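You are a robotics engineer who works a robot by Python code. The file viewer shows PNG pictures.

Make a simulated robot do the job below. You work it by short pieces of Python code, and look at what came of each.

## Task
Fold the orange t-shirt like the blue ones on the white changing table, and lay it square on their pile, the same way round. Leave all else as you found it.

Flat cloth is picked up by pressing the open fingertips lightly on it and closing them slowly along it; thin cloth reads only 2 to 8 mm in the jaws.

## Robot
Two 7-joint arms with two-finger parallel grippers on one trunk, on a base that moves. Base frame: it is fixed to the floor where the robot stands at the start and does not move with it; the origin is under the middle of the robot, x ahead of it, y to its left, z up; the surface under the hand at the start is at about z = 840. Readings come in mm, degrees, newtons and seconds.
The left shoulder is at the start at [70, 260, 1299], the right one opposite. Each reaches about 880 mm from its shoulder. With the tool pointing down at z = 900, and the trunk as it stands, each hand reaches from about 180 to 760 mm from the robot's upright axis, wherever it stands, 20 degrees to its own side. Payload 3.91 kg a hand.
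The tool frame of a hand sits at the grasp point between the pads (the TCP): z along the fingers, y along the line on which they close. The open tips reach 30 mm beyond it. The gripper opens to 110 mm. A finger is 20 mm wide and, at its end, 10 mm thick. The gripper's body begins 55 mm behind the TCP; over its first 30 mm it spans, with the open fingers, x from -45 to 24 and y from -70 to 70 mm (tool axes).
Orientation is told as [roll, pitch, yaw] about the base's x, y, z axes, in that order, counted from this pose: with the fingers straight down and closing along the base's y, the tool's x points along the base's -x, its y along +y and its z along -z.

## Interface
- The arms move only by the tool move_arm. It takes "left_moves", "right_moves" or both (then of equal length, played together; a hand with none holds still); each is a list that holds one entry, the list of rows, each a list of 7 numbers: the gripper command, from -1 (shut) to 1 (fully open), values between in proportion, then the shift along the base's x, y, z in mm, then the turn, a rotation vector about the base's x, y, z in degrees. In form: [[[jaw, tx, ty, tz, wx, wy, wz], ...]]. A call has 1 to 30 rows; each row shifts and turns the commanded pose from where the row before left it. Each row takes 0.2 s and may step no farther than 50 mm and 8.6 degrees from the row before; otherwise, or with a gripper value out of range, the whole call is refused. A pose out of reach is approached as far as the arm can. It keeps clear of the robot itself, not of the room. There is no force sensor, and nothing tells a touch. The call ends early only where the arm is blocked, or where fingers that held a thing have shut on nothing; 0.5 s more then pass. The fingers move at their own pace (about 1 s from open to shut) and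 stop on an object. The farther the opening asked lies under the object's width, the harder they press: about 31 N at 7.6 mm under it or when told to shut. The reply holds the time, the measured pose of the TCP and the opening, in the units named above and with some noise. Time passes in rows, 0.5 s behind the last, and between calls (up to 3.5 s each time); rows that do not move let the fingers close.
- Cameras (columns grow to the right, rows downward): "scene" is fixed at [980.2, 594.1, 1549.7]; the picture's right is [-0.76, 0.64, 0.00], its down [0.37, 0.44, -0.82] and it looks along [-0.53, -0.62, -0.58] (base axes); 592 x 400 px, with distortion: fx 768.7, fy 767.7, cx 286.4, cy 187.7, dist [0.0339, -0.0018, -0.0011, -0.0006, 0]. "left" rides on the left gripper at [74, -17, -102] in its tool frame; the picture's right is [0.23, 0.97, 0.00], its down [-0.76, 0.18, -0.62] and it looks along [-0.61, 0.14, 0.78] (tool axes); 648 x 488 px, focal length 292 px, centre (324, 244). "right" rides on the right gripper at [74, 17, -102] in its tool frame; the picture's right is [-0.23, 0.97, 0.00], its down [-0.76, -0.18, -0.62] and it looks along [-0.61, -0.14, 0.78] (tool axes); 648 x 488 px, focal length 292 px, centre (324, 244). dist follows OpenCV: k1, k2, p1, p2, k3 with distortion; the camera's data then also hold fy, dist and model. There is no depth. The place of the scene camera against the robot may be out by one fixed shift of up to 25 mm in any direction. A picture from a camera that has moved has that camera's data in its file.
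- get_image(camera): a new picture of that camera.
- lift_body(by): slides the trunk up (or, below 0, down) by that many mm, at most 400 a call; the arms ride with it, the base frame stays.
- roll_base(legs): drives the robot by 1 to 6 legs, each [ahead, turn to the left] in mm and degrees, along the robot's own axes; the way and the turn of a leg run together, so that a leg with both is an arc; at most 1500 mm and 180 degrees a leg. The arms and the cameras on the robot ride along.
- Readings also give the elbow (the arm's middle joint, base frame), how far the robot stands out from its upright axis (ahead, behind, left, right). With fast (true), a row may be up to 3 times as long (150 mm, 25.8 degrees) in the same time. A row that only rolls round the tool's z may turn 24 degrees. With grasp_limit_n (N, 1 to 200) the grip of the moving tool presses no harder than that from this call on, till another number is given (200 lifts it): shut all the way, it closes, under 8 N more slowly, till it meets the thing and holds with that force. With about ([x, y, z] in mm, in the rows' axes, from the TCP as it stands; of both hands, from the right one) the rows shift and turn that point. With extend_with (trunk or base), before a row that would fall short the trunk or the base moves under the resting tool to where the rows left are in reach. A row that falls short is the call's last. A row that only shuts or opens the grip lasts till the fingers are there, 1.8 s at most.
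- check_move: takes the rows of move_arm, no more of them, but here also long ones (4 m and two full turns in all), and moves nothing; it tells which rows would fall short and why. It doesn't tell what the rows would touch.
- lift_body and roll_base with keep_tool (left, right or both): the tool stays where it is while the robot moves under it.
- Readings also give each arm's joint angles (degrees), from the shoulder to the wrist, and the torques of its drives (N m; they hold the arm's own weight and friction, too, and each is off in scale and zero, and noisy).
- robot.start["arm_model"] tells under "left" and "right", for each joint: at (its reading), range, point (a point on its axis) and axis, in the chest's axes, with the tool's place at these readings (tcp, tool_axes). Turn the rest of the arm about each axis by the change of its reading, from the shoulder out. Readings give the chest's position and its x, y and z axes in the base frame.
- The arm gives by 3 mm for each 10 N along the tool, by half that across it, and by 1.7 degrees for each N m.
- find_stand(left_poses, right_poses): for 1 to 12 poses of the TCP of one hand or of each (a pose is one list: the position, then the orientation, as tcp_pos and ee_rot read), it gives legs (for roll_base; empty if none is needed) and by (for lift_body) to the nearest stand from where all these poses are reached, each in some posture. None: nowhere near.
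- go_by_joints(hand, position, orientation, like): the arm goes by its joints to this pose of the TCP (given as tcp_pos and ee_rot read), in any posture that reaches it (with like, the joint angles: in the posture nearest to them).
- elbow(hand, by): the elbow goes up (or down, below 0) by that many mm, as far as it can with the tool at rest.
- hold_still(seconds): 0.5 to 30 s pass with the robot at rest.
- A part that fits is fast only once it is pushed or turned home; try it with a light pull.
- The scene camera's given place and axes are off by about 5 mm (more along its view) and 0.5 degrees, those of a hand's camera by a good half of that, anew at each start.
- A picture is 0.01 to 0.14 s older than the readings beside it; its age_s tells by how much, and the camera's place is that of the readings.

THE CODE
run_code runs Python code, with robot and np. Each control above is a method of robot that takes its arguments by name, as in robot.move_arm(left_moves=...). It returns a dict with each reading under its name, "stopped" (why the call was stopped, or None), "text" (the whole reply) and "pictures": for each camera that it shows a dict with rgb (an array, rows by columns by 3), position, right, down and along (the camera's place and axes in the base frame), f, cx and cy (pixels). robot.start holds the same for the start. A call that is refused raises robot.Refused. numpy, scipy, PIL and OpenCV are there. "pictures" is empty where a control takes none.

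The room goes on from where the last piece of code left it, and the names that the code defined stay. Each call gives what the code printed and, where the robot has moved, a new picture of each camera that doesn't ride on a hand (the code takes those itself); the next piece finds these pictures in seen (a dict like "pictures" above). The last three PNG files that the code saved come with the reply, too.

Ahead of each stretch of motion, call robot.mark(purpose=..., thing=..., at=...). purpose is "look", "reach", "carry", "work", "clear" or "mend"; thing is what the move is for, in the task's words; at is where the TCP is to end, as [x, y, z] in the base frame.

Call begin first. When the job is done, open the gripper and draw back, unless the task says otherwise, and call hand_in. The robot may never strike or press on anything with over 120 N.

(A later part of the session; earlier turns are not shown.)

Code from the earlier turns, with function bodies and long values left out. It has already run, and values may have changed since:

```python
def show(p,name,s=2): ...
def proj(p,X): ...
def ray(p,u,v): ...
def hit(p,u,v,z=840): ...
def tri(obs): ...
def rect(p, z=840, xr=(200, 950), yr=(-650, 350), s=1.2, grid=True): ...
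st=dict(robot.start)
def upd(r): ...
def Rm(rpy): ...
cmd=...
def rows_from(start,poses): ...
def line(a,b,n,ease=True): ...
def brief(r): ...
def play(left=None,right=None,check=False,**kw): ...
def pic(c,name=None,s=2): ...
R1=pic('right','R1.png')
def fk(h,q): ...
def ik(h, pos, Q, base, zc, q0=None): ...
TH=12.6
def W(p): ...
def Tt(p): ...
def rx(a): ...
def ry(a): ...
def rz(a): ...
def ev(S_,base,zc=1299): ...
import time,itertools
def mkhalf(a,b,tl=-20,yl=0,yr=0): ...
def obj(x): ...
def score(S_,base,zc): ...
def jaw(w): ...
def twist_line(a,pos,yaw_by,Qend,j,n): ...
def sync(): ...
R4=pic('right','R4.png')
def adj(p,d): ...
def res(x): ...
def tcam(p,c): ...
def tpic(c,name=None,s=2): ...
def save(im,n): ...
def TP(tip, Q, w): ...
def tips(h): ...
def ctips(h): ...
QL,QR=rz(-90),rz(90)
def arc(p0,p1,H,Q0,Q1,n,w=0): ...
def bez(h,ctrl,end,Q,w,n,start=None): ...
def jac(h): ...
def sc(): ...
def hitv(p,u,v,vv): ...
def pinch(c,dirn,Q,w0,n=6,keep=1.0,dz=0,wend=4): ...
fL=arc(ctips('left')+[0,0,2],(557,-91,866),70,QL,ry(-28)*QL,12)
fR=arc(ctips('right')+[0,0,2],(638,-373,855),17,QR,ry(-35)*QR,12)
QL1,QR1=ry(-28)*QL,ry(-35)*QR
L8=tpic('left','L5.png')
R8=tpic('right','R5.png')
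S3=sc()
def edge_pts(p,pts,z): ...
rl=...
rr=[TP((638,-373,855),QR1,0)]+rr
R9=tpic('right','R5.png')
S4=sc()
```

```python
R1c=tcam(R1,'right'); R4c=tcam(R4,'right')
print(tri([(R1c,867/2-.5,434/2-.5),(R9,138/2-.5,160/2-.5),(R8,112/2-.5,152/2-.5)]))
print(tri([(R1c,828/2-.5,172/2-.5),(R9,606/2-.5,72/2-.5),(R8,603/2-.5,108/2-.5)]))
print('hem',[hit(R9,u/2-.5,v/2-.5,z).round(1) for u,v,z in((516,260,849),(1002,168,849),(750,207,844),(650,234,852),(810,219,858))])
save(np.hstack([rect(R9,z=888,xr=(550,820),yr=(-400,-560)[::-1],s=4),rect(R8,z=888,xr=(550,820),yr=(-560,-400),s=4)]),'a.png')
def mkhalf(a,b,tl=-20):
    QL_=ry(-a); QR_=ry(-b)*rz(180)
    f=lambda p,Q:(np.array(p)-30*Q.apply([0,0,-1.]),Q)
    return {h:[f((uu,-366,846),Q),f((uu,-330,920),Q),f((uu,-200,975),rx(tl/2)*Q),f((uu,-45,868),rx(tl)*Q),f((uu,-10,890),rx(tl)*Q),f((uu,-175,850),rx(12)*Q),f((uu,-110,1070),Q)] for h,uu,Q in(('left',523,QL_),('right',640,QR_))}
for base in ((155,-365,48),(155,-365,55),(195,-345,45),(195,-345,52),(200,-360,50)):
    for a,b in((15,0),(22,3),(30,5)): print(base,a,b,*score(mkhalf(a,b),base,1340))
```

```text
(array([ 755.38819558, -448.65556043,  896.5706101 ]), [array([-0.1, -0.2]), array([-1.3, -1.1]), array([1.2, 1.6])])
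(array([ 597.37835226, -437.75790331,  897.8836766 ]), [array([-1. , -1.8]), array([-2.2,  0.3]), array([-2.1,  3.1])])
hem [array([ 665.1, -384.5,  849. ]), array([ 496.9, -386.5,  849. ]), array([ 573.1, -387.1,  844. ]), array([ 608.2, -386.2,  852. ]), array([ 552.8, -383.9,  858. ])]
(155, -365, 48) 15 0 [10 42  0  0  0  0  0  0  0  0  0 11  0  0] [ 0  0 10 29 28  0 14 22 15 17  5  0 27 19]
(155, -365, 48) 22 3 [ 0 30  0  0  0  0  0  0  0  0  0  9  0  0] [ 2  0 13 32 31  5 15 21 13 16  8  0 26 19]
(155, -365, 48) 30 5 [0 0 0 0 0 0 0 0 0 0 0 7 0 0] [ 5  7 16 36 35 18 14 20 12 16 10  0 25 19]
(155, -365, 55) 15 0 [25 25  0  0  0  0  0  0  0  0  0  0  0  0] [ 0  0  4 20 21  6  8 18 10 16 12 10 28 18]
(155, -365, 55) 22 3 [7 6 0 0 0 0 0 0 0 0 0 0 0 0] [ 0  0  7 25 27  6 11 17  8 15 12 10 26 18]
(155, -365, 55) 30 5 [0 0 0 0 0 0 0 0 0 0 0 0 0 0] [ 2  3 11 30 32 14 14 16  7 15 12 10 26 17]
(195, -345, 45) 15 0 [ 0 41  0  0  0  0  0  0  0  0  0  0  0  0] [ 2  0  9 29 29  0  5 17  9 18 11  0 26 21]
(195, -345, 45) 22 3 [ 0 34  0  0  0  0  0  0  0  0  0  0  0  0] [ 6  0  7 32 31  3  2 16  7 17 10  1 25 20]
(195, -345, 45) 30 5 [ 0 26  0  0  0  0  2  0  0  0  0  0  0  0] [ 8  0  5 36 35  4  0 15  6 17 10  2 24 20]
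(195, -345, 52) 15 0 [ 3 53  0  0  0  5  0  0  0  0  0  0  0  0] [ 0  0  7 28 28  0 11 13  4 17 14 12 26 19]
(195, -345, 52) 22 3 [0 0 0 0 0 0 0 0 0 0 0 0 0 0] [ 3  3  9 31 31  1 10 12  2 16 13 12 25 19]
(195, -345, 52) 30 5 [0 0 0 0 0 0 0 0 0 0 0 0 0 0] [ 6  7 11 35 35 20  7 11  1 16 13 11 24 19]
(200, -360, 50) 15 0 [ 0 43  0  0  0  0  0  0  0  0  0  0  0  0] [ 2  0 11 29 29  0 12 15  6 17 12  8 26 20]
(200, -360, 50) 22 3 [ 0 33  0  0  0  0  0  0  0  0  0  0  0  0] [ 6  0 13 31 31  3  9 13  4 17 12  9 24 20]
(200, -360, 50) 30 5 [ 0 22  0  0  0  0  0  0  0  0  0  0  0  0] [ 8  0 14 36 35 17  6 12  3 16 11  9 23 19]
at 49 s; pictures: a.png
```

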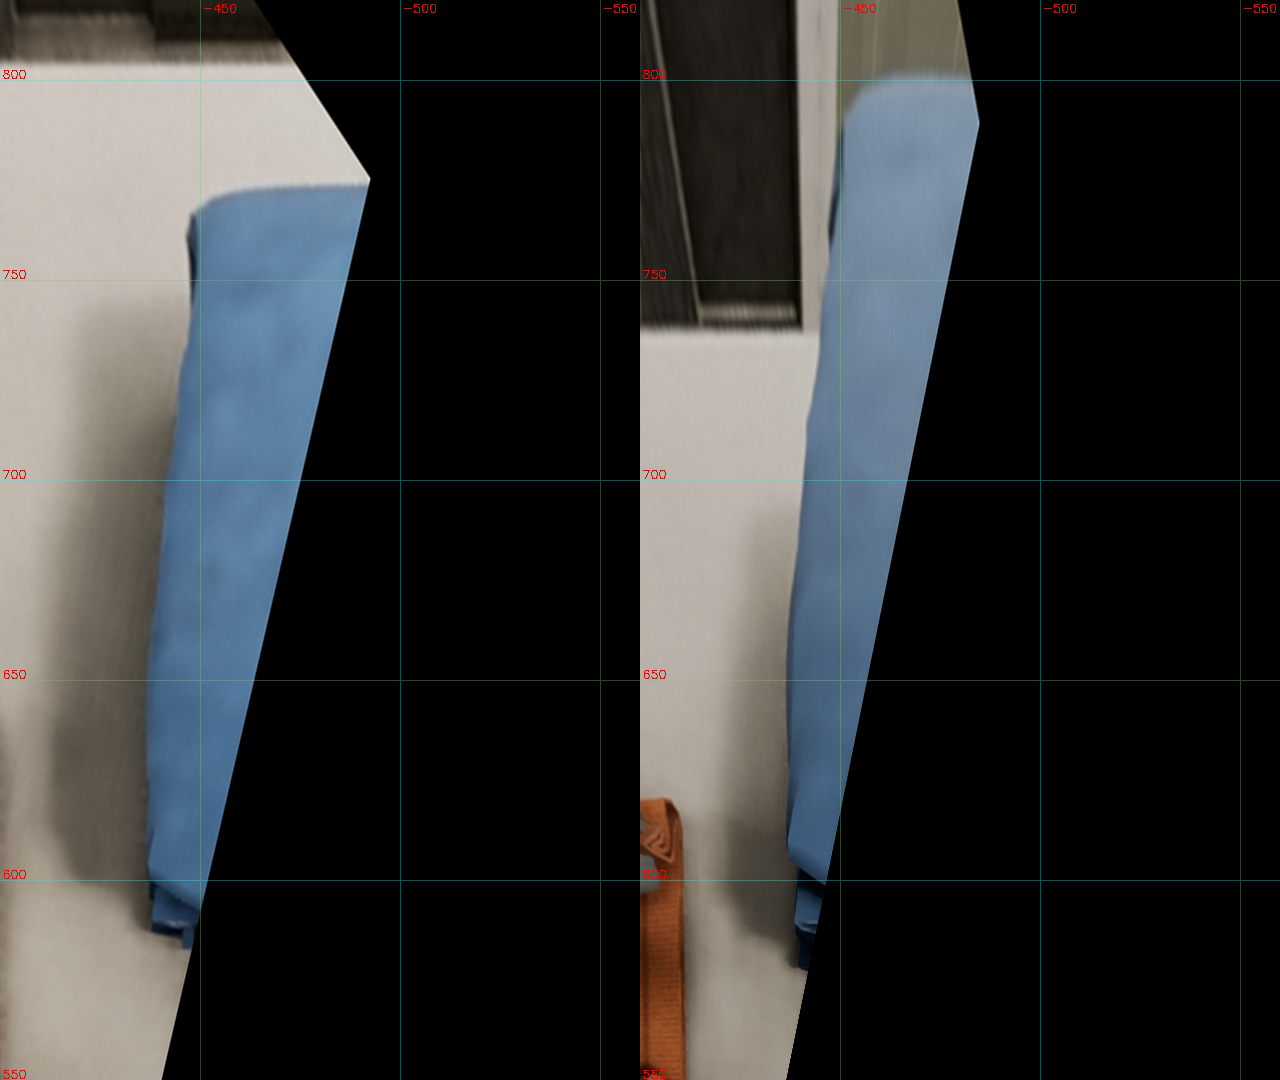

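```python
def mkhalf(a,b,yl,tl=-20):
    f=lambda p,Q:(np.array(p)-30*Q.apply([0,0,-1.]),Q)
    QR_=ry(-b)*rz(180); ql=lambda y:rz(y)*ry(-a)
    return {'left':[f((523,-366,846),ql(yl)),f((523,-350,900),ql(yl)),f((523,-300,950),rx(tl/4)*ql(yl)),f((523,-200,975),rx(tl/2)*ql(yl/2)),f((523,-40,868),rx(tl)*ql(0)),f((523,-175,850),rx(10)*ql(0)),f((523,-110,1070),ql(-10))],
    'right':[f((640,-366,846),QR_),f((640,-350,900),QR_),f((640,-300,950),rx(tl/4)*QR_),f((640,-200,975),rx(tl/2)*QR_),f((640,-40,868),rx(tl)*QR_),f((640,-5,890),rx(tl)*QR_),f((640,-110,1070),QR_)]}
def score2(S_,base,zc):
    es=[];ms=[]
    for h in S_:
        q=[75,0,-100,85,-64,0,140 if h=='left' else 10]
        for p,Q in S_[h]:
            q,e,m=ik(h,p,Q,base,zc,q); es.append(e); ms.append(m)
    return np.round(es).astype(int),np.round(ms).astype(int)
res_=[]
for base in ((155,-365,48),(155,-365,53),(180,-352,46),(180,-352,50),(195,-345,46),(195,-345,50),(195,-375,50)):
    for a,b,yl in((20,0,-15),(28,0,-10),(28,0,-18)):
        e,m=score2(mkhalf(a,b,yl),base,1340); res_.append((m.min()-e.max(),base,a,b,yl,e.max(),m))
res_.sort(key=lambda r:-r[0])
for r in res_[:10]: print(r)
f=lambda p,Q:(np.array(p)-30*Q.apply([0,0,-1.]),Q)
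def mkplc(t):
    return {'left':[f((570,-465,1100),rx(-8)*rz(-90)),f((680,-465,1040),ry(t/2)*rx(-8)*rz(-90)),f((745,-465,920),ry(t)*rx(-8)*rz(-90)),f((785,-465,945),ry(t*.7)*rx(-8)*rz(-90))],
    'right':[f((570,-583,1100),rx(8)*rz(90)),f((680,-583,1040),ry(t/2)*rx(8)*rz(90)),f((745,-583,920),ry(t)*rx(8)*rz(90)),f((785,-583,945),ry(t*.7)*rx(8)*rz(90))]}
for base in ((180,-352,-20),(180,-352,-30),(200,-345,-25),(225,-365,-25),(225,-365,-32)):
    for t in (15,28): print(base,t,*score(mkplc(t),base,1340))
```

```text
(np.int64(-14), (155, -365, 48), 28, 0, -10, np.int64(14), array([ 6,  6,  5,  8,  0, 19,  0, 22, 15, 16, 17,  0,  0, 19]))
(np.int64(-14), (155, -365, 48), 28, 0, -18, np.int64(14), array([ 6,  5,  3,  7,  0, 19,  0, 22, 15, 16, 17,  0,  0, 19]))
(np.int64(-16), (180, -352, 50), 28, 0, -10, np.int64(16), array([ 7,  7,  7,  9,  0, 17,  0, 17,  9, 10, 17, 12,  5, 19]))
(np.int64(-16), (180, -352, 50), 28, 0, -18, np.int64(16), array([ 8,  6,  5,  8,  0, 17,  0, 17,  9, 10, 17, 12,  5, 19]))
(np.int64(-20), (180, -352, 46), 28, 0, -10, np.int64(20), array([ 9,  8,  9, 10,  0,  3,  0, 19, 12, 13, 17,  9,  0, 20]))
(np.int64(-20), (180, -352, 46), 28, 0, -18, np.int64(20), array([ 9,  8,  8,  9,  0,  3,  0, 19, 12, 13, 17,  9,  0, 20]))
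(np.int64(-20), (195, -345, 50), 28, 0, -10, np.int64(20), array([ 8,  8,  9, 10,  0,  4,  0, 14,  6,  7, 17, 13, 11, 20]))
(np.int64(-20), (195, -345, 50), 28, 0, -18, np.int64(20), array([ 8,  8,  7,  9,  0,  4,  0, 14,  6,  7, 17, 13, 11, 20]))
(np.int64(-22), (195, -375, 50), 28, 0, -10, np.int64(22), array([10, 10, 10,  9,  0, 19,  0, 16,  9, 11, 17, 11,  0, 20]))
(np.int64(-22), (195, -375, 50), 28, 0, -18, np.int64(22), array([ 9, 10,  8,  8,  0, 19,  0, 16,  9, 11, 17, 11,  0, 20]))
(180, -352, -20) 15 [ 0  0  0  0  0  0 17 23] [21 24 22 21 24 21  0  0]
(180, -352, -20) 28 [ 0  0  0  0  0  0 56 51] [21 24 17 20 24 19  0  0]
(180, -352, -30) 15 [ 0  0  0  0  0  0 48 56] [11 23 23 22 25  8  0  0]
(180, -352, -30) 28 [ 0  0  0  0  0  0 85 81] [11 23 22 21 25  0  0  0]
(200, -345, -25) 15 [ 0  0  0  0  0  0 19 26] [15 24 23 23 25 21  0  0]
(200, -345, -25) 28 [ 0  0  0  0  0  0 58 53] [15 24 22 21 25 15  0  0]
(225, -365, -25) 15 [ 0  0  0  0  0  0  5 11] [ 8 24 24 23 23 22  0  0]
(225, -365, -25) 28 [ 0  0  0  0  0  0 44 38] [ 8 24 23 22 23 17  0  0]
(225, -365, -32) 15 [ 0  0  0  0  0  0 34 41] [ 2 23 24 23 26 12  0  0]
(225, -365, -32) 28 [ 0  0  0  0  0  0 68 65] [ 2 24 24 23 26  6  0  0]
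at 49 s; pictures: none, as the robot has not moved
```

```python
for base in ((190,-350,-3),(190,-350,-8),(190,-350,-13),(225,-352,-5),(225,-352,-10)):
    for t in (15,28): print(base,t,*score(mkplc(t),base,1340))
H=mkhalf(28,0,-10)
q=[75,0,-100,85,-64,0,140]
for p,Q in H['left']:
    q,e,m=ik('left',p,Q,(190,-347,50),1340,q); q2,e2,m2=ik('left',p,Q,(190,-347,50),1340,[70,30,-90,85,-64,0,130]); print(q.round(),round(e),q2.round(),round(e2))
```

```text
(190, -350, -3) 15 [0 0 3 8 0 0 0 0] [14 13  0  0  8 20 18 18]
(190, -350, -3) 28 [ 0  0 27 26  0  0  5  0] [14 11  0  0  8 19  0  1]
(190, -350, -8) 15 [0 0 0 0 0 0 0 0] [18 20  7  5 13 21 17 18]
(190, -350, -8) 28 [ 0  0 13 11  0  0 18 12] [18 19  0  0 13 20  0  0]
(190, -350, -13) 15 [0 0 0 0 0 0 0 0] [23 24 18 16 19 21 11  2]
(190, -350, -13) 28 [ 0  0  0  0  0  0 31 26] [23 24  1  3 19 20  0  0]
(225, -352, -5) 15 [0 0 0 0 0 0 0 0] [14 17  8  5  3 21 19 19]
(225, -352, -5) 28 [0 0 3 1 0 0 0 0] [14 17  0  0  3 20  9 16]
(225, -352, -10) 15 [0 0 0 0 0 0 0 0] [18 24 17 16  8 22 19 19]
(225, -352, -10) 28 [0 0 0 0 0 0 4 0] [18 24  8  9  8 21  0  3]
[ 15. -15. -90.  89.  -0. -80.  34.] 0 [ 15. -15. -90.  89.  -0. -80.  34.] 0
[ 14. -16. -85.  98.   0. -90.  28.] 0 [ 14. -16. -85.  98.   0. -90.  28.] 0
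[ 11. -15. -77. 108.  20. -97.   1.] 0 [ 59. -23. -94. 102. -84. -50. 148.] 1
[  15.  -12.  -67.  114.   45. -105.  -24.] 0 [  76.   -9. -100.  113.  -64.  -37.  149.] 0
[  15.  -23.  -23.   88.   84. -103. -100.] 2 [ 55.  16. -85.  94. -50. -23. 102.] 0
[ 22.  -6. -90.  96.  53. -85. -13.] 0 [  54.  -14. -102.   93.  -76.  -64.  137.] 0
[  13.  -22.  -39.  122.    1. -115.  -19.] 19 [ 100.   -3. -102.  120.  -61.  -22.  150.] 0
at 49 s; pictures: none, as the robot has not moved
```

```python
robot.mark(purpose='reach',thing='orange t-shirt, hem',at=list(W((523,-366,900))))
r=upd(robot.roll_base(legs=[[40,45.5]])); brief(r); print(r['text'][-120:])
sync()
b=st['robot x, y, heading']; print(Tt([b[0],b[1],0]),b[2]-TH, tips('left'),tips('right'))
L10=tpic('left','L5.png'); R10=tpic('right','R5.png')
```

```text
t 51.1 stopped None
left [246.3, 113.7, 969.6] [12.2, 0.0, -32.6] w 35.8 q [90.7, 23.0, -124.6, 138.9, -69.2, -36.4, 106.9] tau [15.32, 0.46, 5.68, -0.75, -0.1, -0.33, 0.0]
right [499.4, 59.0, 969.6] [-12.9, 0.0, 147.4] w 33.0 q [91.9, -0.3, -117.6, 112.9, -69.6, -20.2, 117.4] tau [20.99, 0.09, 6.99, 1.51, -0.25, -0.42, 0.0]
base [263.3, -297.6, 62.4] chest [263.2, -295.8, 1339.7]
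position: [263.2, -295.8, 1339.7]
chest axes: [[0.4601, 0.8879, -0.0002], [-0.8879, 0.4601, 0.0004], [0.0005, 0.0, 1.0]]
[ 192.03945478 -347.86994381    0.        ] 49.8 [269.7  61.7 940.3] [505.  -46.6 940.4]
at 51 s; pictures: scene, L5.png, R5.png
```

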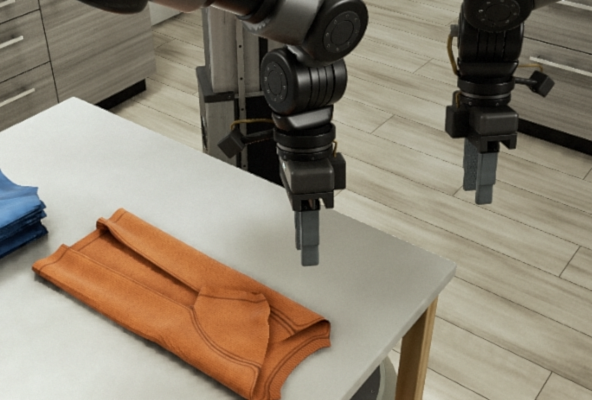

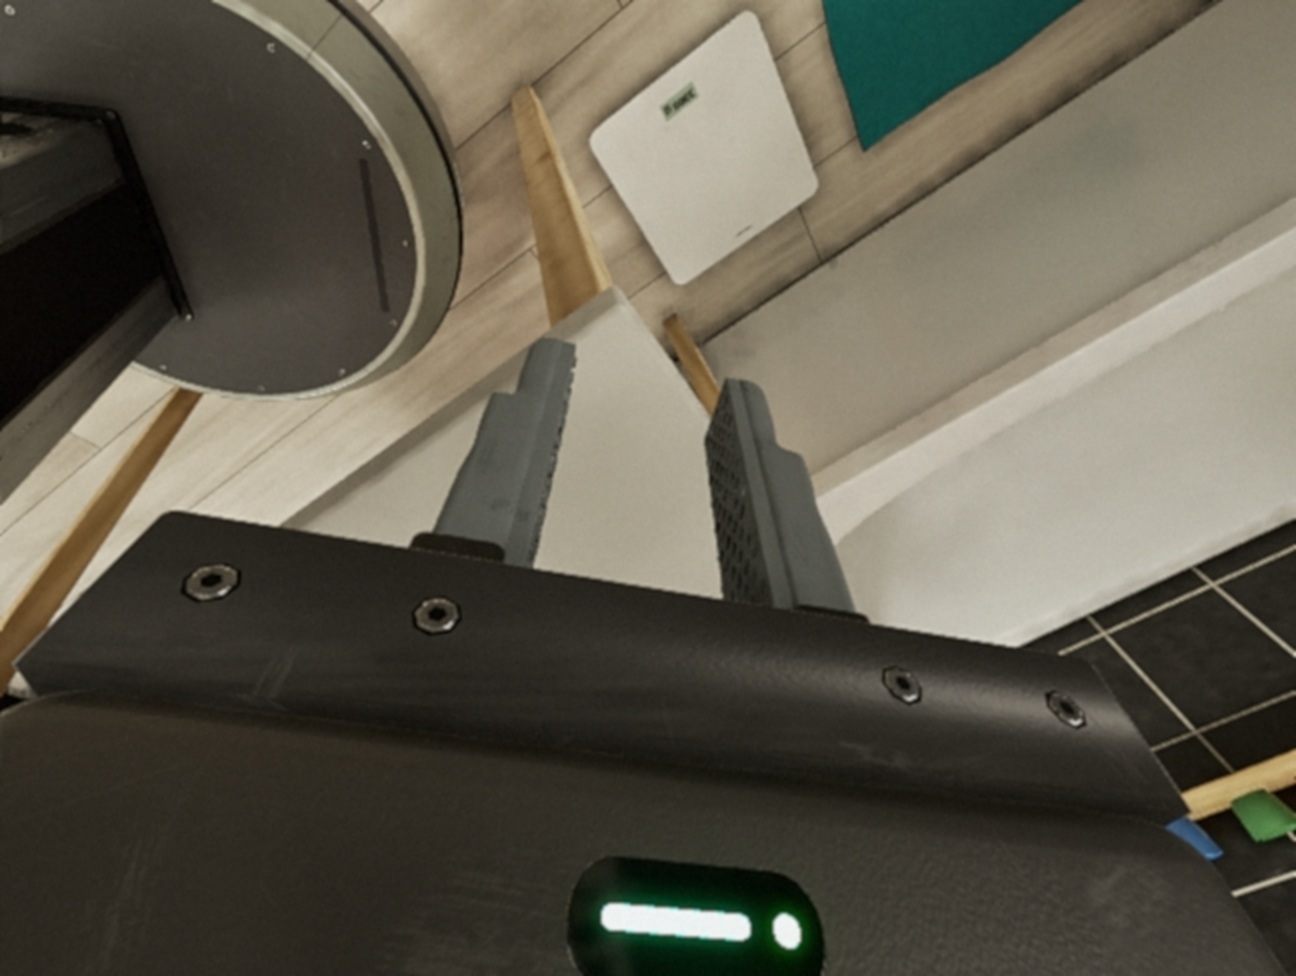

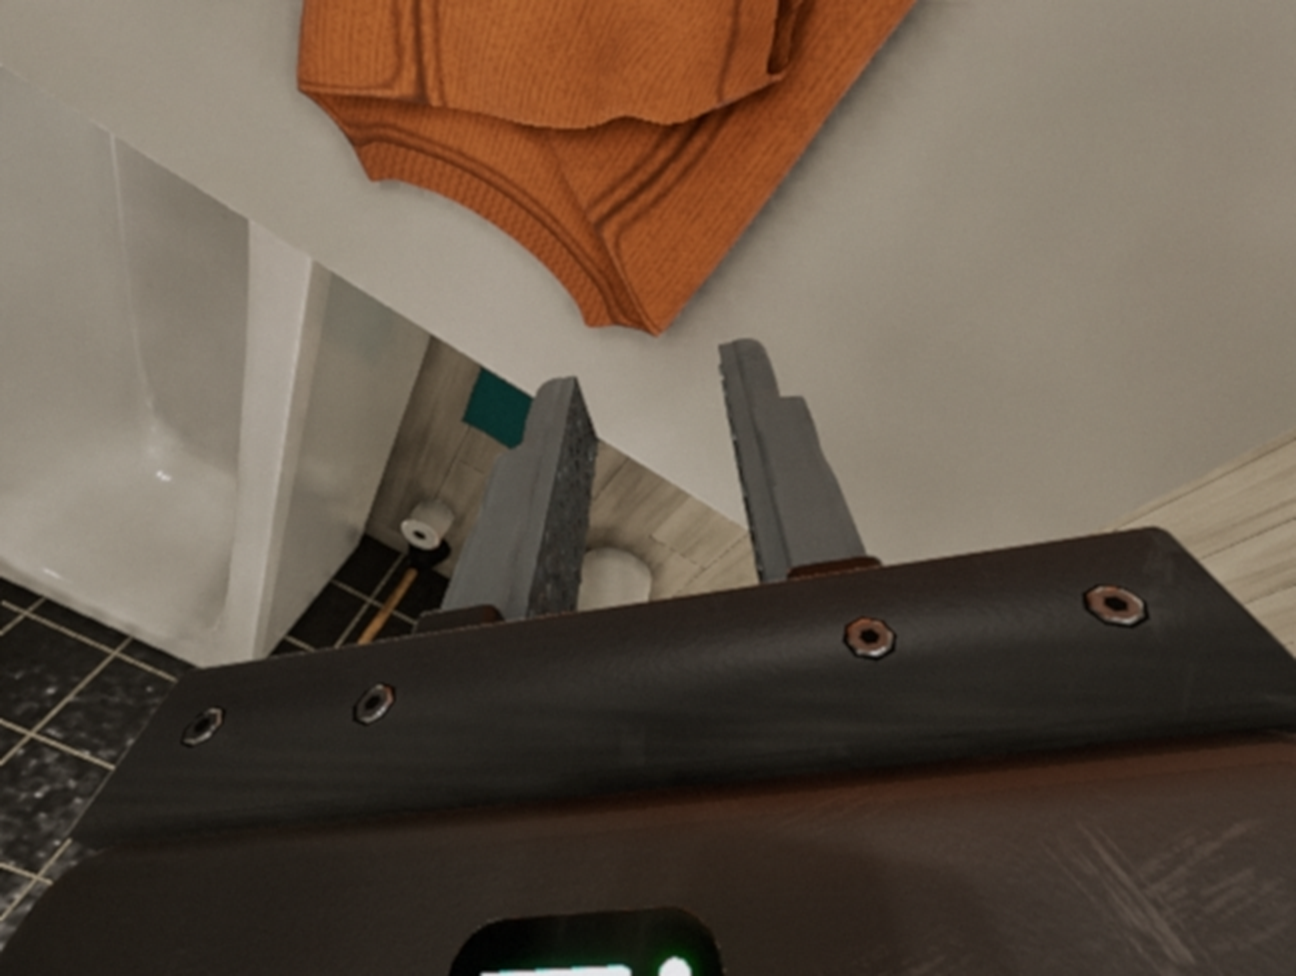

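```python
print('neck tips',hit(R10,372/2-.5,181/2-.5,844).round(1),hit(R10,587/2-.5,326/2-.5,844).round(1),'shoulders',hit(R10,298/2-.5,90/2-.5,851).round(1),hit(R10,658/2-.5,335/2-.5,851).round(1))
def trial(a,yl,b=0,tl=-20,H=120,ye=0,uL=523,uR=640):
    Ql=rz(yl)*ry(-a); Qr=ry(-b)*rz(180)
    aL=bez('left',[(430,-60,950),(uL,-340,930)],(uL,-365,868),Ql,34,12); aR=bez('right',[(620,-150,960),(uR,-350,940)],(uR,-365,865),Qr,34,12)
    fL=[TP((uL,-365,848),Ql,34)]+arc((uL,-350,848),(uL,-40,872),H,Ql,rx(tl)*rz(ye)*ry(-a),14)+[TP((uL,-10,890),rx(tl)*rz(ye)*ry(-a),30)]
    fR=[TP((uR,-365,843),Qr,34)]+arc((uR,-350,843),(uR,-40,868),H,Qr,rx(tl)*Qr,14)+[TP((uR,-10,890),rx(tl)*Qr,30)]
    print(a,yl,b,tl,H,end=': '); play(left=aL+fL,right=aR+fR,check=True)
trial(28,-10); trial(20,-10); trial(28,0); trial(35,-5)
```

```text
neck tips [628.5   8.8 844. ] [530.1   9.2 844. ] shoulders [656.   -9.6 851. ] [504.1 -10.3 851. ]
28 -10 0 -20 120: left hand would fall short: row 8, 9, 10, 11, 12, 13, 14, 15, 16, 17 (row 8: the arm would meet the robot's body; short by 51.0 mm and 4.0 degrees; another posture of the arm reaches the last pose; with extend_with the robot looks for a place from which the rows are in reach)
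20 -10 0 -20 120: left hand would fall short: row 7, 8, 9, 10, 11, 12, 13, 14, 15, 16, 17 (row 7: joint 2, 5 at its end (1 is at the shoulder); short by 19.0 mm and 1.0 degrees; another posture of the arm reaches the last pose; with extend_with the robot looks for a place from which the rows are in reach)
28 0 0 -20 120: left hand would fall short: row 7, 8, 9, 10, 11, 12, 13, 14, 15, 16, 17 (row 7: joint 2, 5 at its end (1 is at the shoulder); short by 21.0 mm and 2.0 degrees; another posture of the arm reaches the last pose; with extend_with the robot looks for a place from which the rows are in reach)
35 -5 0 -20 120: left hand would fall short: row 8, 9, 10, 11, 12, 13, 14, 15, 16, 17 (row 8: the arm would meet the robot's body; short by 52.0 mm and 5.0 degrees; another posture of the arm reaches the last pose; with extend_with the robot looks for a place from which the rows are in reach)
at 51 s; pictures: scene
```

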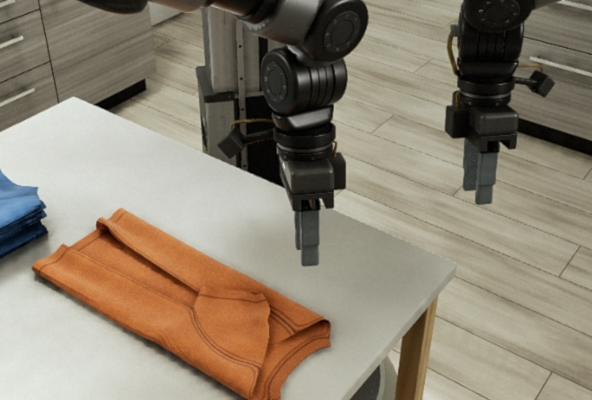

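```python
def pose6(t): return list(map(float,t[0]))+list(map(float,t[1].as_euler('xyz',degrees=True)))
def after(legs):
    b=st['robot x, y, heading']; p=Tt([b[0],b[1],0])[:2]; h=np.radians(b[2]-TH)
    for d,a in legs or []:
        a=np.radians(a); c=d if abs(a)<1e-6 else d*2*np.sin(a/2)/a
        p=p+c*np.array([np.cos(h+a/2),np.sin(h+a/2)]); h+=a
    return p.round(),round(np.degrees(h))
def fs(a,yl,tl,b=0,pts=((-365,846),(-320,930),(-200,965),(-40,870))):
    Ql=rz(yl)*ry(-a); Qr=ry(-b)*rz(180)
    Lp=[pose6(TP((523,v,z),rx(tl*(v+365)/325)*Ql,30)) for v,z in pts]; Rp=[pose6(TP((640,v,z),rx(tl*(v+365)/325)*Qr,30)) for v,z in pts]
    r=robot.find_stand(left_poses=Lp,right_poses=Rp); print(a,yl,tl,b,r['text'][:200], after(r.get('legs')) if r.get('legs') is not None else None)
    return r
r=fs(15,-10,-15); print(r.keys())
fs(5,-15,0); fs(25,-15,0); fs(10,-30,-15);
```

```text
15 -10 -15 0 legs: None
by: None None
dict_keys(['stopped', 'text', 'legs', 'by', 'pictures'])
5 -15 0 0 legs: None
by: None None
25 -15 0 0 legs: [[75.0, 0.0], [0.0, -30.0]]
by: 0.0 (array([ 240., -291.]), 20)
10 -30 -15 0 legs: None
by: None None
at 51 s; pictures: scene
```

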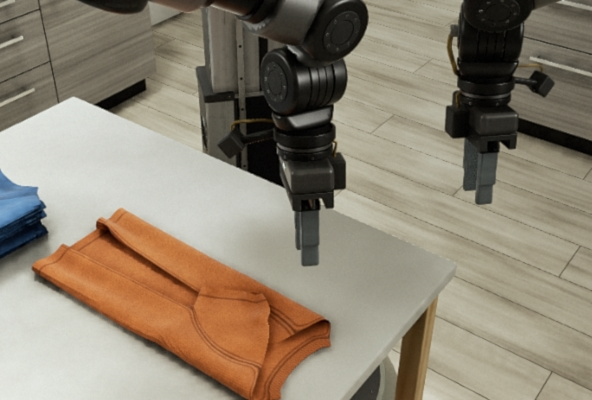

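```python
def basepose():
    c=st['chest position']; ax=np.array(st['chest axes'])[0]; p=Tt([c[0],c[1],0]); return p[0],p[1],np.degrees(np.arctan2(ax[1],ax[0]))-TH
def virt(path,B,dz=0):
    u0,v0,h0=basepose(); D=rz(h0-B[2]); out=[]
    for p,Q,j in path:
        q=D.apply(Tt(p)-[B[0],B[1],0])+[u0,v0,-dz]; out.append([W(q),D*Q,j])
    return out
def vcheck(Lp,Rp,B,dz=0):
    Lv,Rv=virt(Lp,B,dz),virt(Rp,B,dz)
    n=5; Lv=line(cmd['left'],Lv[0],n)+Lv[1:]; Rv=line(cmd['right'],Rv[0],n)+Rv[1:]
    return robot.check_move(left_moves=[rows_from(cmd['left'],Lv)],right_moves=[rows_from(cmd['right'],Rv)])['text']
def hpath(a,yl,b,tl,H=110,uL=523,uR=640,ye=0,ve=-40):
    Ql=rz(yl)*ry(-a); Qr=ry(-b)*rz(180)
    Lp=[TP((uL,-340,905),Ql,34),TP((uL,-365,846),Ql,34)]+arc((uL,-350,848),(uL,ve,872),H,Ql,rx(tl)*rz(ye)*ry(-a),8)+[TP((uL,ve+30,890),rx(tl)*rz(ye)*ry(-a),30)]
    Rp=[TP((uR,-340,905),Qr,34),TP((uR,-365,843),Qr,34)]+arc((uR,-350,843),(uR,ve,868),H,Qr,rx(tl)*Qr,8)+[TP((uR,ve+30,890),rx(tl)*Qr,30)]
    return Lp,Rp
import re
def short(t):
    if t.startswith('every'): return 'OK'
    return ' | '.join(f"{m[0][0]} rows {m[1]} {m[2]} {m[3]}" for m in re.findall(r'(left|right) hand would fall short: row ([\d, ]+) \(row \d+: ([^;(]+)[^;]*; short by ([\d.]+)',t)) or t
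t=time.time()
for B in ((192,-348,20),(192,-348,28),(192,-348,36),(215,-320,25),(215,-320,33),(160,-385,38),(160,-385,46)):
    for a,yl,b,tl in ((25,-15,10,0),(32,-25,20,-5)):
        print(B,(a,yl,b,tl),short(vcheck(*hpath(a,yl,b,tl),B)))
print(time.time()-t)
```

```text
(192, -348, 20) (25, -15, 10, 0) l rows 4, 5, 6, 7, 8, 9, 10, 11, 12, 13 joint 5, 7 at its end  35.0 | r rows 13, 14, 15 the arm would meet the other arm 37.0
(192, -348, 20) (32, -25, 20, -5) r rows 12, 13, 14, 15 joint 2, 5 at its end  6.0
(192, -348, 28) (25, -15, 10, 0) l rows 5, 6, 8, 9, 10, 11, 12 joint 5, 7 at its end  9.0
(192, -348, 28) (32, -25, 20, -5) l rows 14 the arm would meet the robot's body 10.0 | r rows 14, 15 the arm would meet the robot's body 7.0
(192, -348, 36) (25, -15, 10, 0) l rows 5, 6, 7, 9, 10 the arm would meet the robot's body 28.0
(192, -348, 36) (32, -25, 20, -5) OK
(215, -320, 25) (25, -15, 10, 0) l rows 4, 5, 6, 7, 8, 9, 10, 11, 12, 13, 14 joint 5, 7 at its end  56.0 | r rows 12, 13, 14 the arm would meet the other arm 13.0
(215, -320, 25) (32, -25, 20, -5) r rows 14, 15 the arm would meet the robot's body 4.0
(215, -320, 33) (25, -15, 10, 0) l rows 5, 6, 7, 8, 9, 10, 11, 12 joint 2, 5, 7 at its end  56.0
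(215, -320, 33) (32, -25, 20, -5) l rows 5 the arm would meet the robot's body 17.0
(160, -385, 38) (25, -15, 10, 0) OK
(160, -385, 38) (32, -25, 20, -5) OK
(160, -385, 46) (25, -15, 10, 0) l rows 5, 6, 7 the arm would meet the robot's body 29.0
(160, -385, 46) (32, -25, 20, -5) OK
3.7061197757720947
at 51 s; pictures: scene
```

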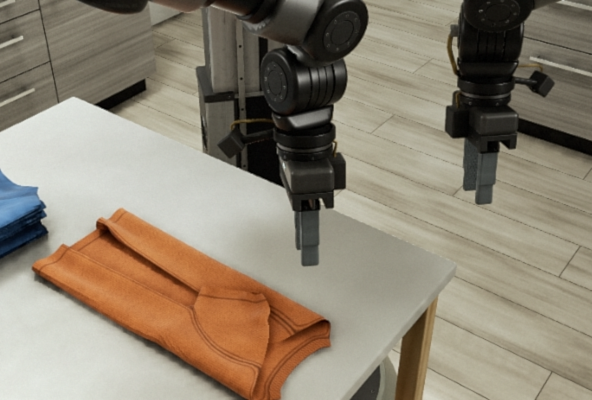

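```python
for B in ((157,-382,36),(157,-382,40),(157,-382,43),(172,-368,38)):
    for a,yl,b,tl in ((20,-15,5,0),(25,-15,10,-10),(25,-20,15,-15),(28,-15,15,-20),(25,-10,12,-5)):
        print(B,(a,yl,b,tl),short(vcheck(*hpath(a,yl,b,tl),B)))
```

```text
(157, -382, 36) (20, -15, 5, 0) l rows 6 the arm would meet the robot's body 43.0
(157, -382, 36) (25, -15, 10, -10) r rows 14, 15 joint 2 at its end  21.0
(157, -382, 36) (25, -20, 15, -15) r rows 13, 14, 15 joint 2, 5 at its end  11.0
(157, -382, 36) (28, -15, 15, -20) r rows 13, 14, 15 joint 2, 5 at its end  34.0
(157, -382, 36) (25, -10, 12, -5) l rows 6 the arm would meet the robot's body 29.0
(157, -382, 40) (20, -15, 5, 0) l rows 5, 6, 7 the arm would meet the robot's body 10.0
(157, -382, 40) (25, -15, 10, -10) l rows 6 the arm would meet the robot's body 47.0 | r rows 15 joint 2, 3 at its end  19.0
(157, -382, 40) (25, -20, 15, -15) l rows 6 the arm would meet the robot's body 7.0 | r rows 14, 15 joint 2 at its end  19.0
(157, -382, 40) (28, -15, 15, -20) r rows 13, 14, 15 joint 2 at its end  9.0
(157, -382, 40) (25, -10, 12, -5) l rows 5, 6 the arm would meet the robot's body 13.0
(157, -382, 43) (20, -15, 5, 0) l rows 5, 6, 7 the arm would meet the robot's body 29.0
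(157, -382, 43) (25, -15, 10, -10) l rows 5, 6 the arm would meet the robot's body 11.0
(157, -382, 43) (25, -20, 15, -15) l rows 6 the arm would meet the robot's body 51.0 | r rows 15 joint 2, 3 at its end  30.0
(157, -382, 43) (28, -15, 15, -20) l rows 6 the arm would meet the robot's body 57.0 | r rows 14, 15 joint 2, 3 at its end  23.0
(157, -382, 43) (25, -10, 12, -5) l rows 5, 6, 7 the arm would meet the robot's body 29.0
(172, -368, 38) (20, -15, 5, 0) l rows 5, 6, 7 the arm would meet the robot's body 15.0
(172, -368, 38) (25, -15, 10, -10) l rows 5, 6 the arm would meet the robot's body 8.0
(172, -368, 38) (25, -20, 15, -15) l rows 6 the arm would meet the robot's body 25.0 | r rows 14, 15 joint 2, 5 at its end  12.0
(172, -368, 38) (28, -15, 15, -20) l rows 6 the arm would meet the robot's body 43.0 | r rows 13, 14, 15 joint 2, 5 at its end  8.0
(172, -368, 38) (25, -10, 12, -5) l rows 5, 6, 7 the arm would meet the robot's body 21.0
at 51 s; pictures: scene
```

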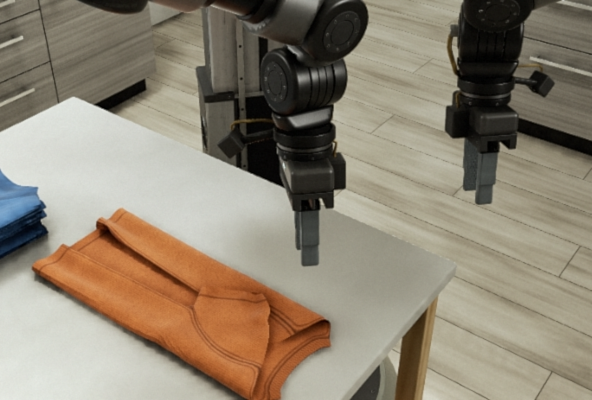

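```python
def hpath(a0,yl,b0,a1,b1,tl,H=105,uL=523,uR=640,ye=0,ve=-40):
    Ql=rz(yl)*ry(-a0); Qr=ry(-b0)*rz(180); Ql1=rx(tl)*rz(ye)*ry(-a1); Qr1=rx(tl)*ry(-b1)*rz(180)
    Lp=[TP((uL,-335,900),Ql,34),TP((uL,-365,846),Ql,34)]+arc((uL,-350,848),(uL,ve,872),H,Ql,Ql1,8)+[TP((uL,ve+25,885),Ql1,30)]
    Rp=[TP((uR,-335,900),Qr,34),TP((uR,-365,843),Qr,34)]+arc((uR,-350,843),(uR,ve,868),H,Qr,Qr1,8)+[TP((uR,ve+25,885),Qr1,30)]
    return Lp,Rp
def robust(B,dz,prm):
    Lp,Rp=hpath(*prm); o=[]
    for d in ((0,0,0),(6,6,2),(-6,-6,-2),(6,-6,-2),(-6,6,2)):
        s=short(vcheck(Lp,Rp,np.array(B)+d,dz)); o.append('OK' if s=='OK' else s[:22])
    return o
for B in ((157,-382,38),(157,-382,42),(175,-366,38)):
  for dz in (-40,0,40):
    for prm in ((30,-22,8,36,25,-8),):
        print(B,dz,prm,robust(B,dz,prm))
```

```text
(157, -382, 38) -40 (30, -22, 8, 36, 25, -8) ['OK', 'OK', 'r rows 15 the arm woul', 'r rows 15 the arm woul', 'OK']
(157, -382, 38) 0 (30, -22, 8, 36, 25, -8) ['OK', 'OK', 'r rows 14 the arm woul', 'r rows 14 the arm woul', 'OK']
(157, -382, 38) 40 (30, -22, 8, 36, 25, -8) ['r rows 14 the arm woul', 'OK', 'r rows 14 the arm woul', 'r rows 14 the arm woul', 'OK']
(157, -382, 42) -40 (30, -22, 8, 36, 25, -8) ['OK', 'l rows 6 the arm would', 'OK', 'OK', 'l rows 6 the arm would']
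(157, -382, 42) 0 (30, -22, 8, 36, 25, -8) ['OK', 'OK', 'OK', 'OK', 'l rows 6 the arm would']
(157, -382, 42) 40 (30, -22, 8, 36, 25, -8) ['OK', 'OK', 'r rows 14 the arm woul', 'r rows 14 the arm woul', 'l rows 6 the arm would']
(175, -366, 38) -40 (30, -22, 8, 36, 25, -8) ['OK', 'l rows 6 the arm would', 'r rows 15 joint 2, 5 a', 'r rows 15 joint 2, 5 a', 'l rows 6 the arm would']
(175, -366, 38) 0 (30, -22, 8, 36, 25, -8) ['OK', 'OK', 'OK', 'r rows 15 the arm woul', 'OK']
(175, -366, 38) 40 (30, -22, 8, 36, 25, -8) ['OK', 'OK', 'r rows 14 the arm woul', 'r rows 14 the arm woul', 'OK']
at 51 s; pictures: scene
```

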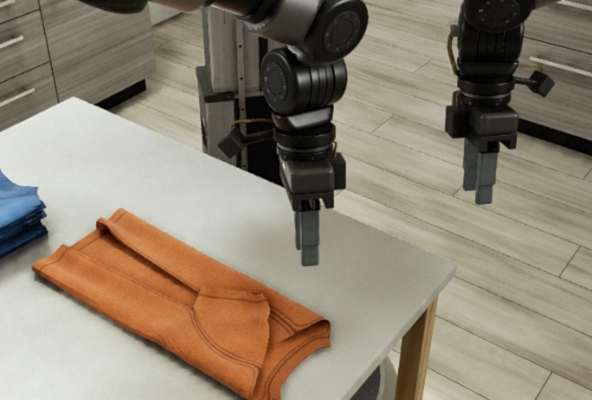

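```python
def hp2(a0,yl,b0,a1,b1,tl,H=110,uL=523,uR=640,ye=0,ve=-21,n=12):
    Ql=rz(yl)*ry(-a0); Qr=ry(-b0)*rz(180); Ql1=rx(tl)*rz(ye)*ry(-a1); Qr1=rx(tl)*ry(-b1)*rz(180)
    Lp=[TP((uL,-335,900),Ql,34),TP((uL,-365,846),Ql,34)]+arc((uL,-350,848),(uL,ve,872),H,Ql,Ql1,n)+[TP((uL,ve+28,885),Ql1,30)]
    Rp=[TP((uR,-335,900),Qr,34),TP((uR,-365,843),Qr,34)]+arc((uR,-350,843),(uR,ve,868),H,Qr,Qr1,n)+[TP((uR,ve+28,885),Qr1,30)]
    return Lp,Rp
for prm in ((22,-18,0,25,8,-18),(28,-18,0,28,10,-18)):
    Lp,Rp=hp2(*prm)
    for B in ((157,-382,26),(157,-382,30),(157,-382,34),(140,-395,34),(140,-395,38)):
        print(prm,B,short(vcheck(Lp[:8],Rp[:8],B)))
    for B in ((192,-348,46),(192,-348,50),(200,-340,48),(175,-360,52)):
        print(prm,'2nd',B,short(vcheck(Lp[7:],Rp[7:],B)))
```

```text
(22, -18, 0, 25, 8, -18) (157, -382, 26) OK
(22, -18, 0, 25, 8, -18) (157, -382, 30) OK
(22, -18, 0, 25, 8, -18) (157, -382, 34) OK
(22, -18, 0, 25, 8, -18) (140, -395, 34) OK
(22, -18, 0, 25, 8, -18) (140, -395, 38) OK
(22, -18, 0, 25, 8, -18) 2nd (192, -348, 46) OK
(22, -18, 0, 25, 8, -18) 2nd (192, -348, 50) OK
(22, -18, 0, 25, 8, -18) 2nd (200, -340, 48) OK
(22, -18, 0, 25, 8, -18) 2nd (175, -360, 52) OK
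(28, -18, 0, 28, 10, -18) (157, -382, 26) OK
(28, -18, 0, 28, 10, -18) (157, -382, 30) OK
(28, -18, 0, 28, 10, -18) (157, -382, 34) OK
(28, -18, 0, 28, 10, -18) (140, -395, 34) OK
(28, -18, 0, 28, 10, -18) (140, -395, 38) OK
(28, -18, 0, 28, 10, -18) 2nd (192, -348, 46) OK
(28, -18, 0, 28, 10, -18) 2nd (192, -348, 50) OK
(28, -18, 0, 28, 10, -18) 2nd (200, -340, 48) OK
(28, -18, 0, 28, 10, -18) 2nd (175, -360, 52) OK
at 51 s; pictures: scene
```

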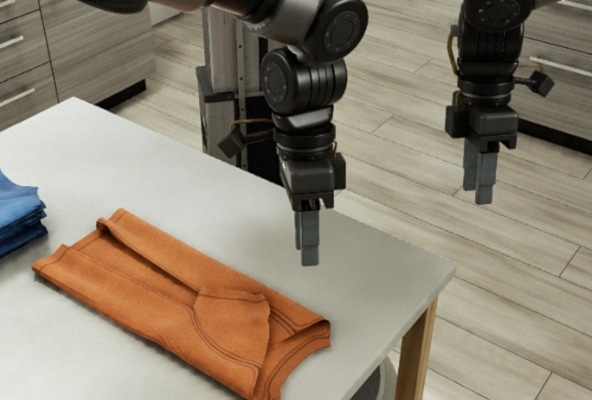

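```python
robot.mark(purpose='reach',thing='orange t-shirt, hem',at=list(W((520,-366,880))))
r=upd(robot.roll_base(legs=[[-50,-20]])); brief(r); print(r['text'][-100:]); sync(); print(basepose(),tips('left'),tips('right'))
def approach(a,yl,uL=523,uR=640):
    Ql=rz(yl)*ry(-a); Qr=rz(180)
    aL=bez('left',[(450,-130,945),(uL,-345,925)],(uL,-365,874),Ql,36,12); aR=bez('right',[(640,-230,950),(uR,-355,930)],(uR,-365,870),Qr,36,12)
    Lp,Rp=hp2(a,yl,0,25,8,-18,uL=uL,uR=uR)
    return aL,aR,Lp,Rp
for a,yl in ((22,-18),(22,-12),(18,-18),(15,-20),(26,-12)):
    aL,aR,Lp,Rp=approach(a,yl); print(a,yl,end=' '); play(left=aL+Lp[1:9],right=aR+Rp[1:9],check=True)
```

```text
t 53.3 stopped None
left [355.7, 56.4, 969.2] [12.2, -0.1, -52.5] w 35.8 q [90.7, 23.1, -124.5, 138.8, -69.2, -36.4, 106.9] tau [16.27, -0.9, 5.22, -0.86, -0.19, -0.31, -0.01]
right [575.4, -80.8, 969.7] [-12.9, 0.1, 127.6] w 33.0 q [91.9, -0.3, -117.6, 112.9, -69.6, -20.2, 117.3] tau [21.3, -0.39, 7.06, 0.96, -0.31, -0.34, -0.02]
base [228.0, -333.3, 42.6] chest [232.5, -334.2, 1339.7]
2, 1339.7]
chest axes: [[0.734, 0.6791, -0.0004], [-0.6791, 0.734, -0.0007], [-0.0002, 0.0008, 1.0]]
(np.float64(153.99717587603425), np.float64(-376.86968546462555), np.float64(30.17513472389175)) [365.2 -19.9 939.9] [ 550.  -201.6  940.5]
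22 -18 every row is in reach
22 -12 every row is in reach
18 -18 every row is in reach
15 -20 every row is in reach
26 -12 every row is in reach
at 53 s; pictures: scene
```

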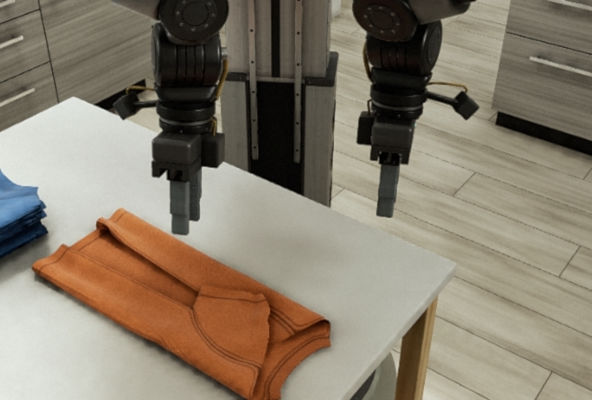

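```python
aL,aR,Lp,Rp=approach(20,-14,uL=524,uR=642)
play(left=aL+Lp[1:9],right=aR+Rp[1:9],check=True)
play(left=aL,right=aR); print(tips('left'),tips('right'))
L11=tpic('left','L5.png'); R11=tpic('right','R5.png')
save(np.hstack([rect(L11,z=848,xr=(470,700),yr=(-430,-280),s=4),rect(R11,z=848,xr=(470,700),yr=(-430,-280),s=4)]),'a.png')
```

```text
every row is in reach
t 56.4 stopped None
left [581.3, -242.5, 902.4] [0.0, -19.7, -1.3] w 35.8 q [68.7, -22.4, -109.7, 90.5, -70.6, -38.0, 156.2] tau [13.38, -5.72, 7.29, -1.11, 0.34, -0.39, -0.05]
right [706.9, -217.3, 900.3] [-0.1, -0.1, -167.6] w 36.0 q [86.1, 30.2, -124.8, 110.5, -56.0, -15.3, 17.1] tau [21.92, -0.02, 6.97, 2.29, 0.03, -0.28, 0.03]
base [228.0, -333.3, 42.6] chest [233.1, -335.5, 1338.9]
[ 524.2 -365.9  874.2] [ 642.4 -366.2  870.3]
at 56 s; pictures: scene, L5.png, R5.png, a.png
```

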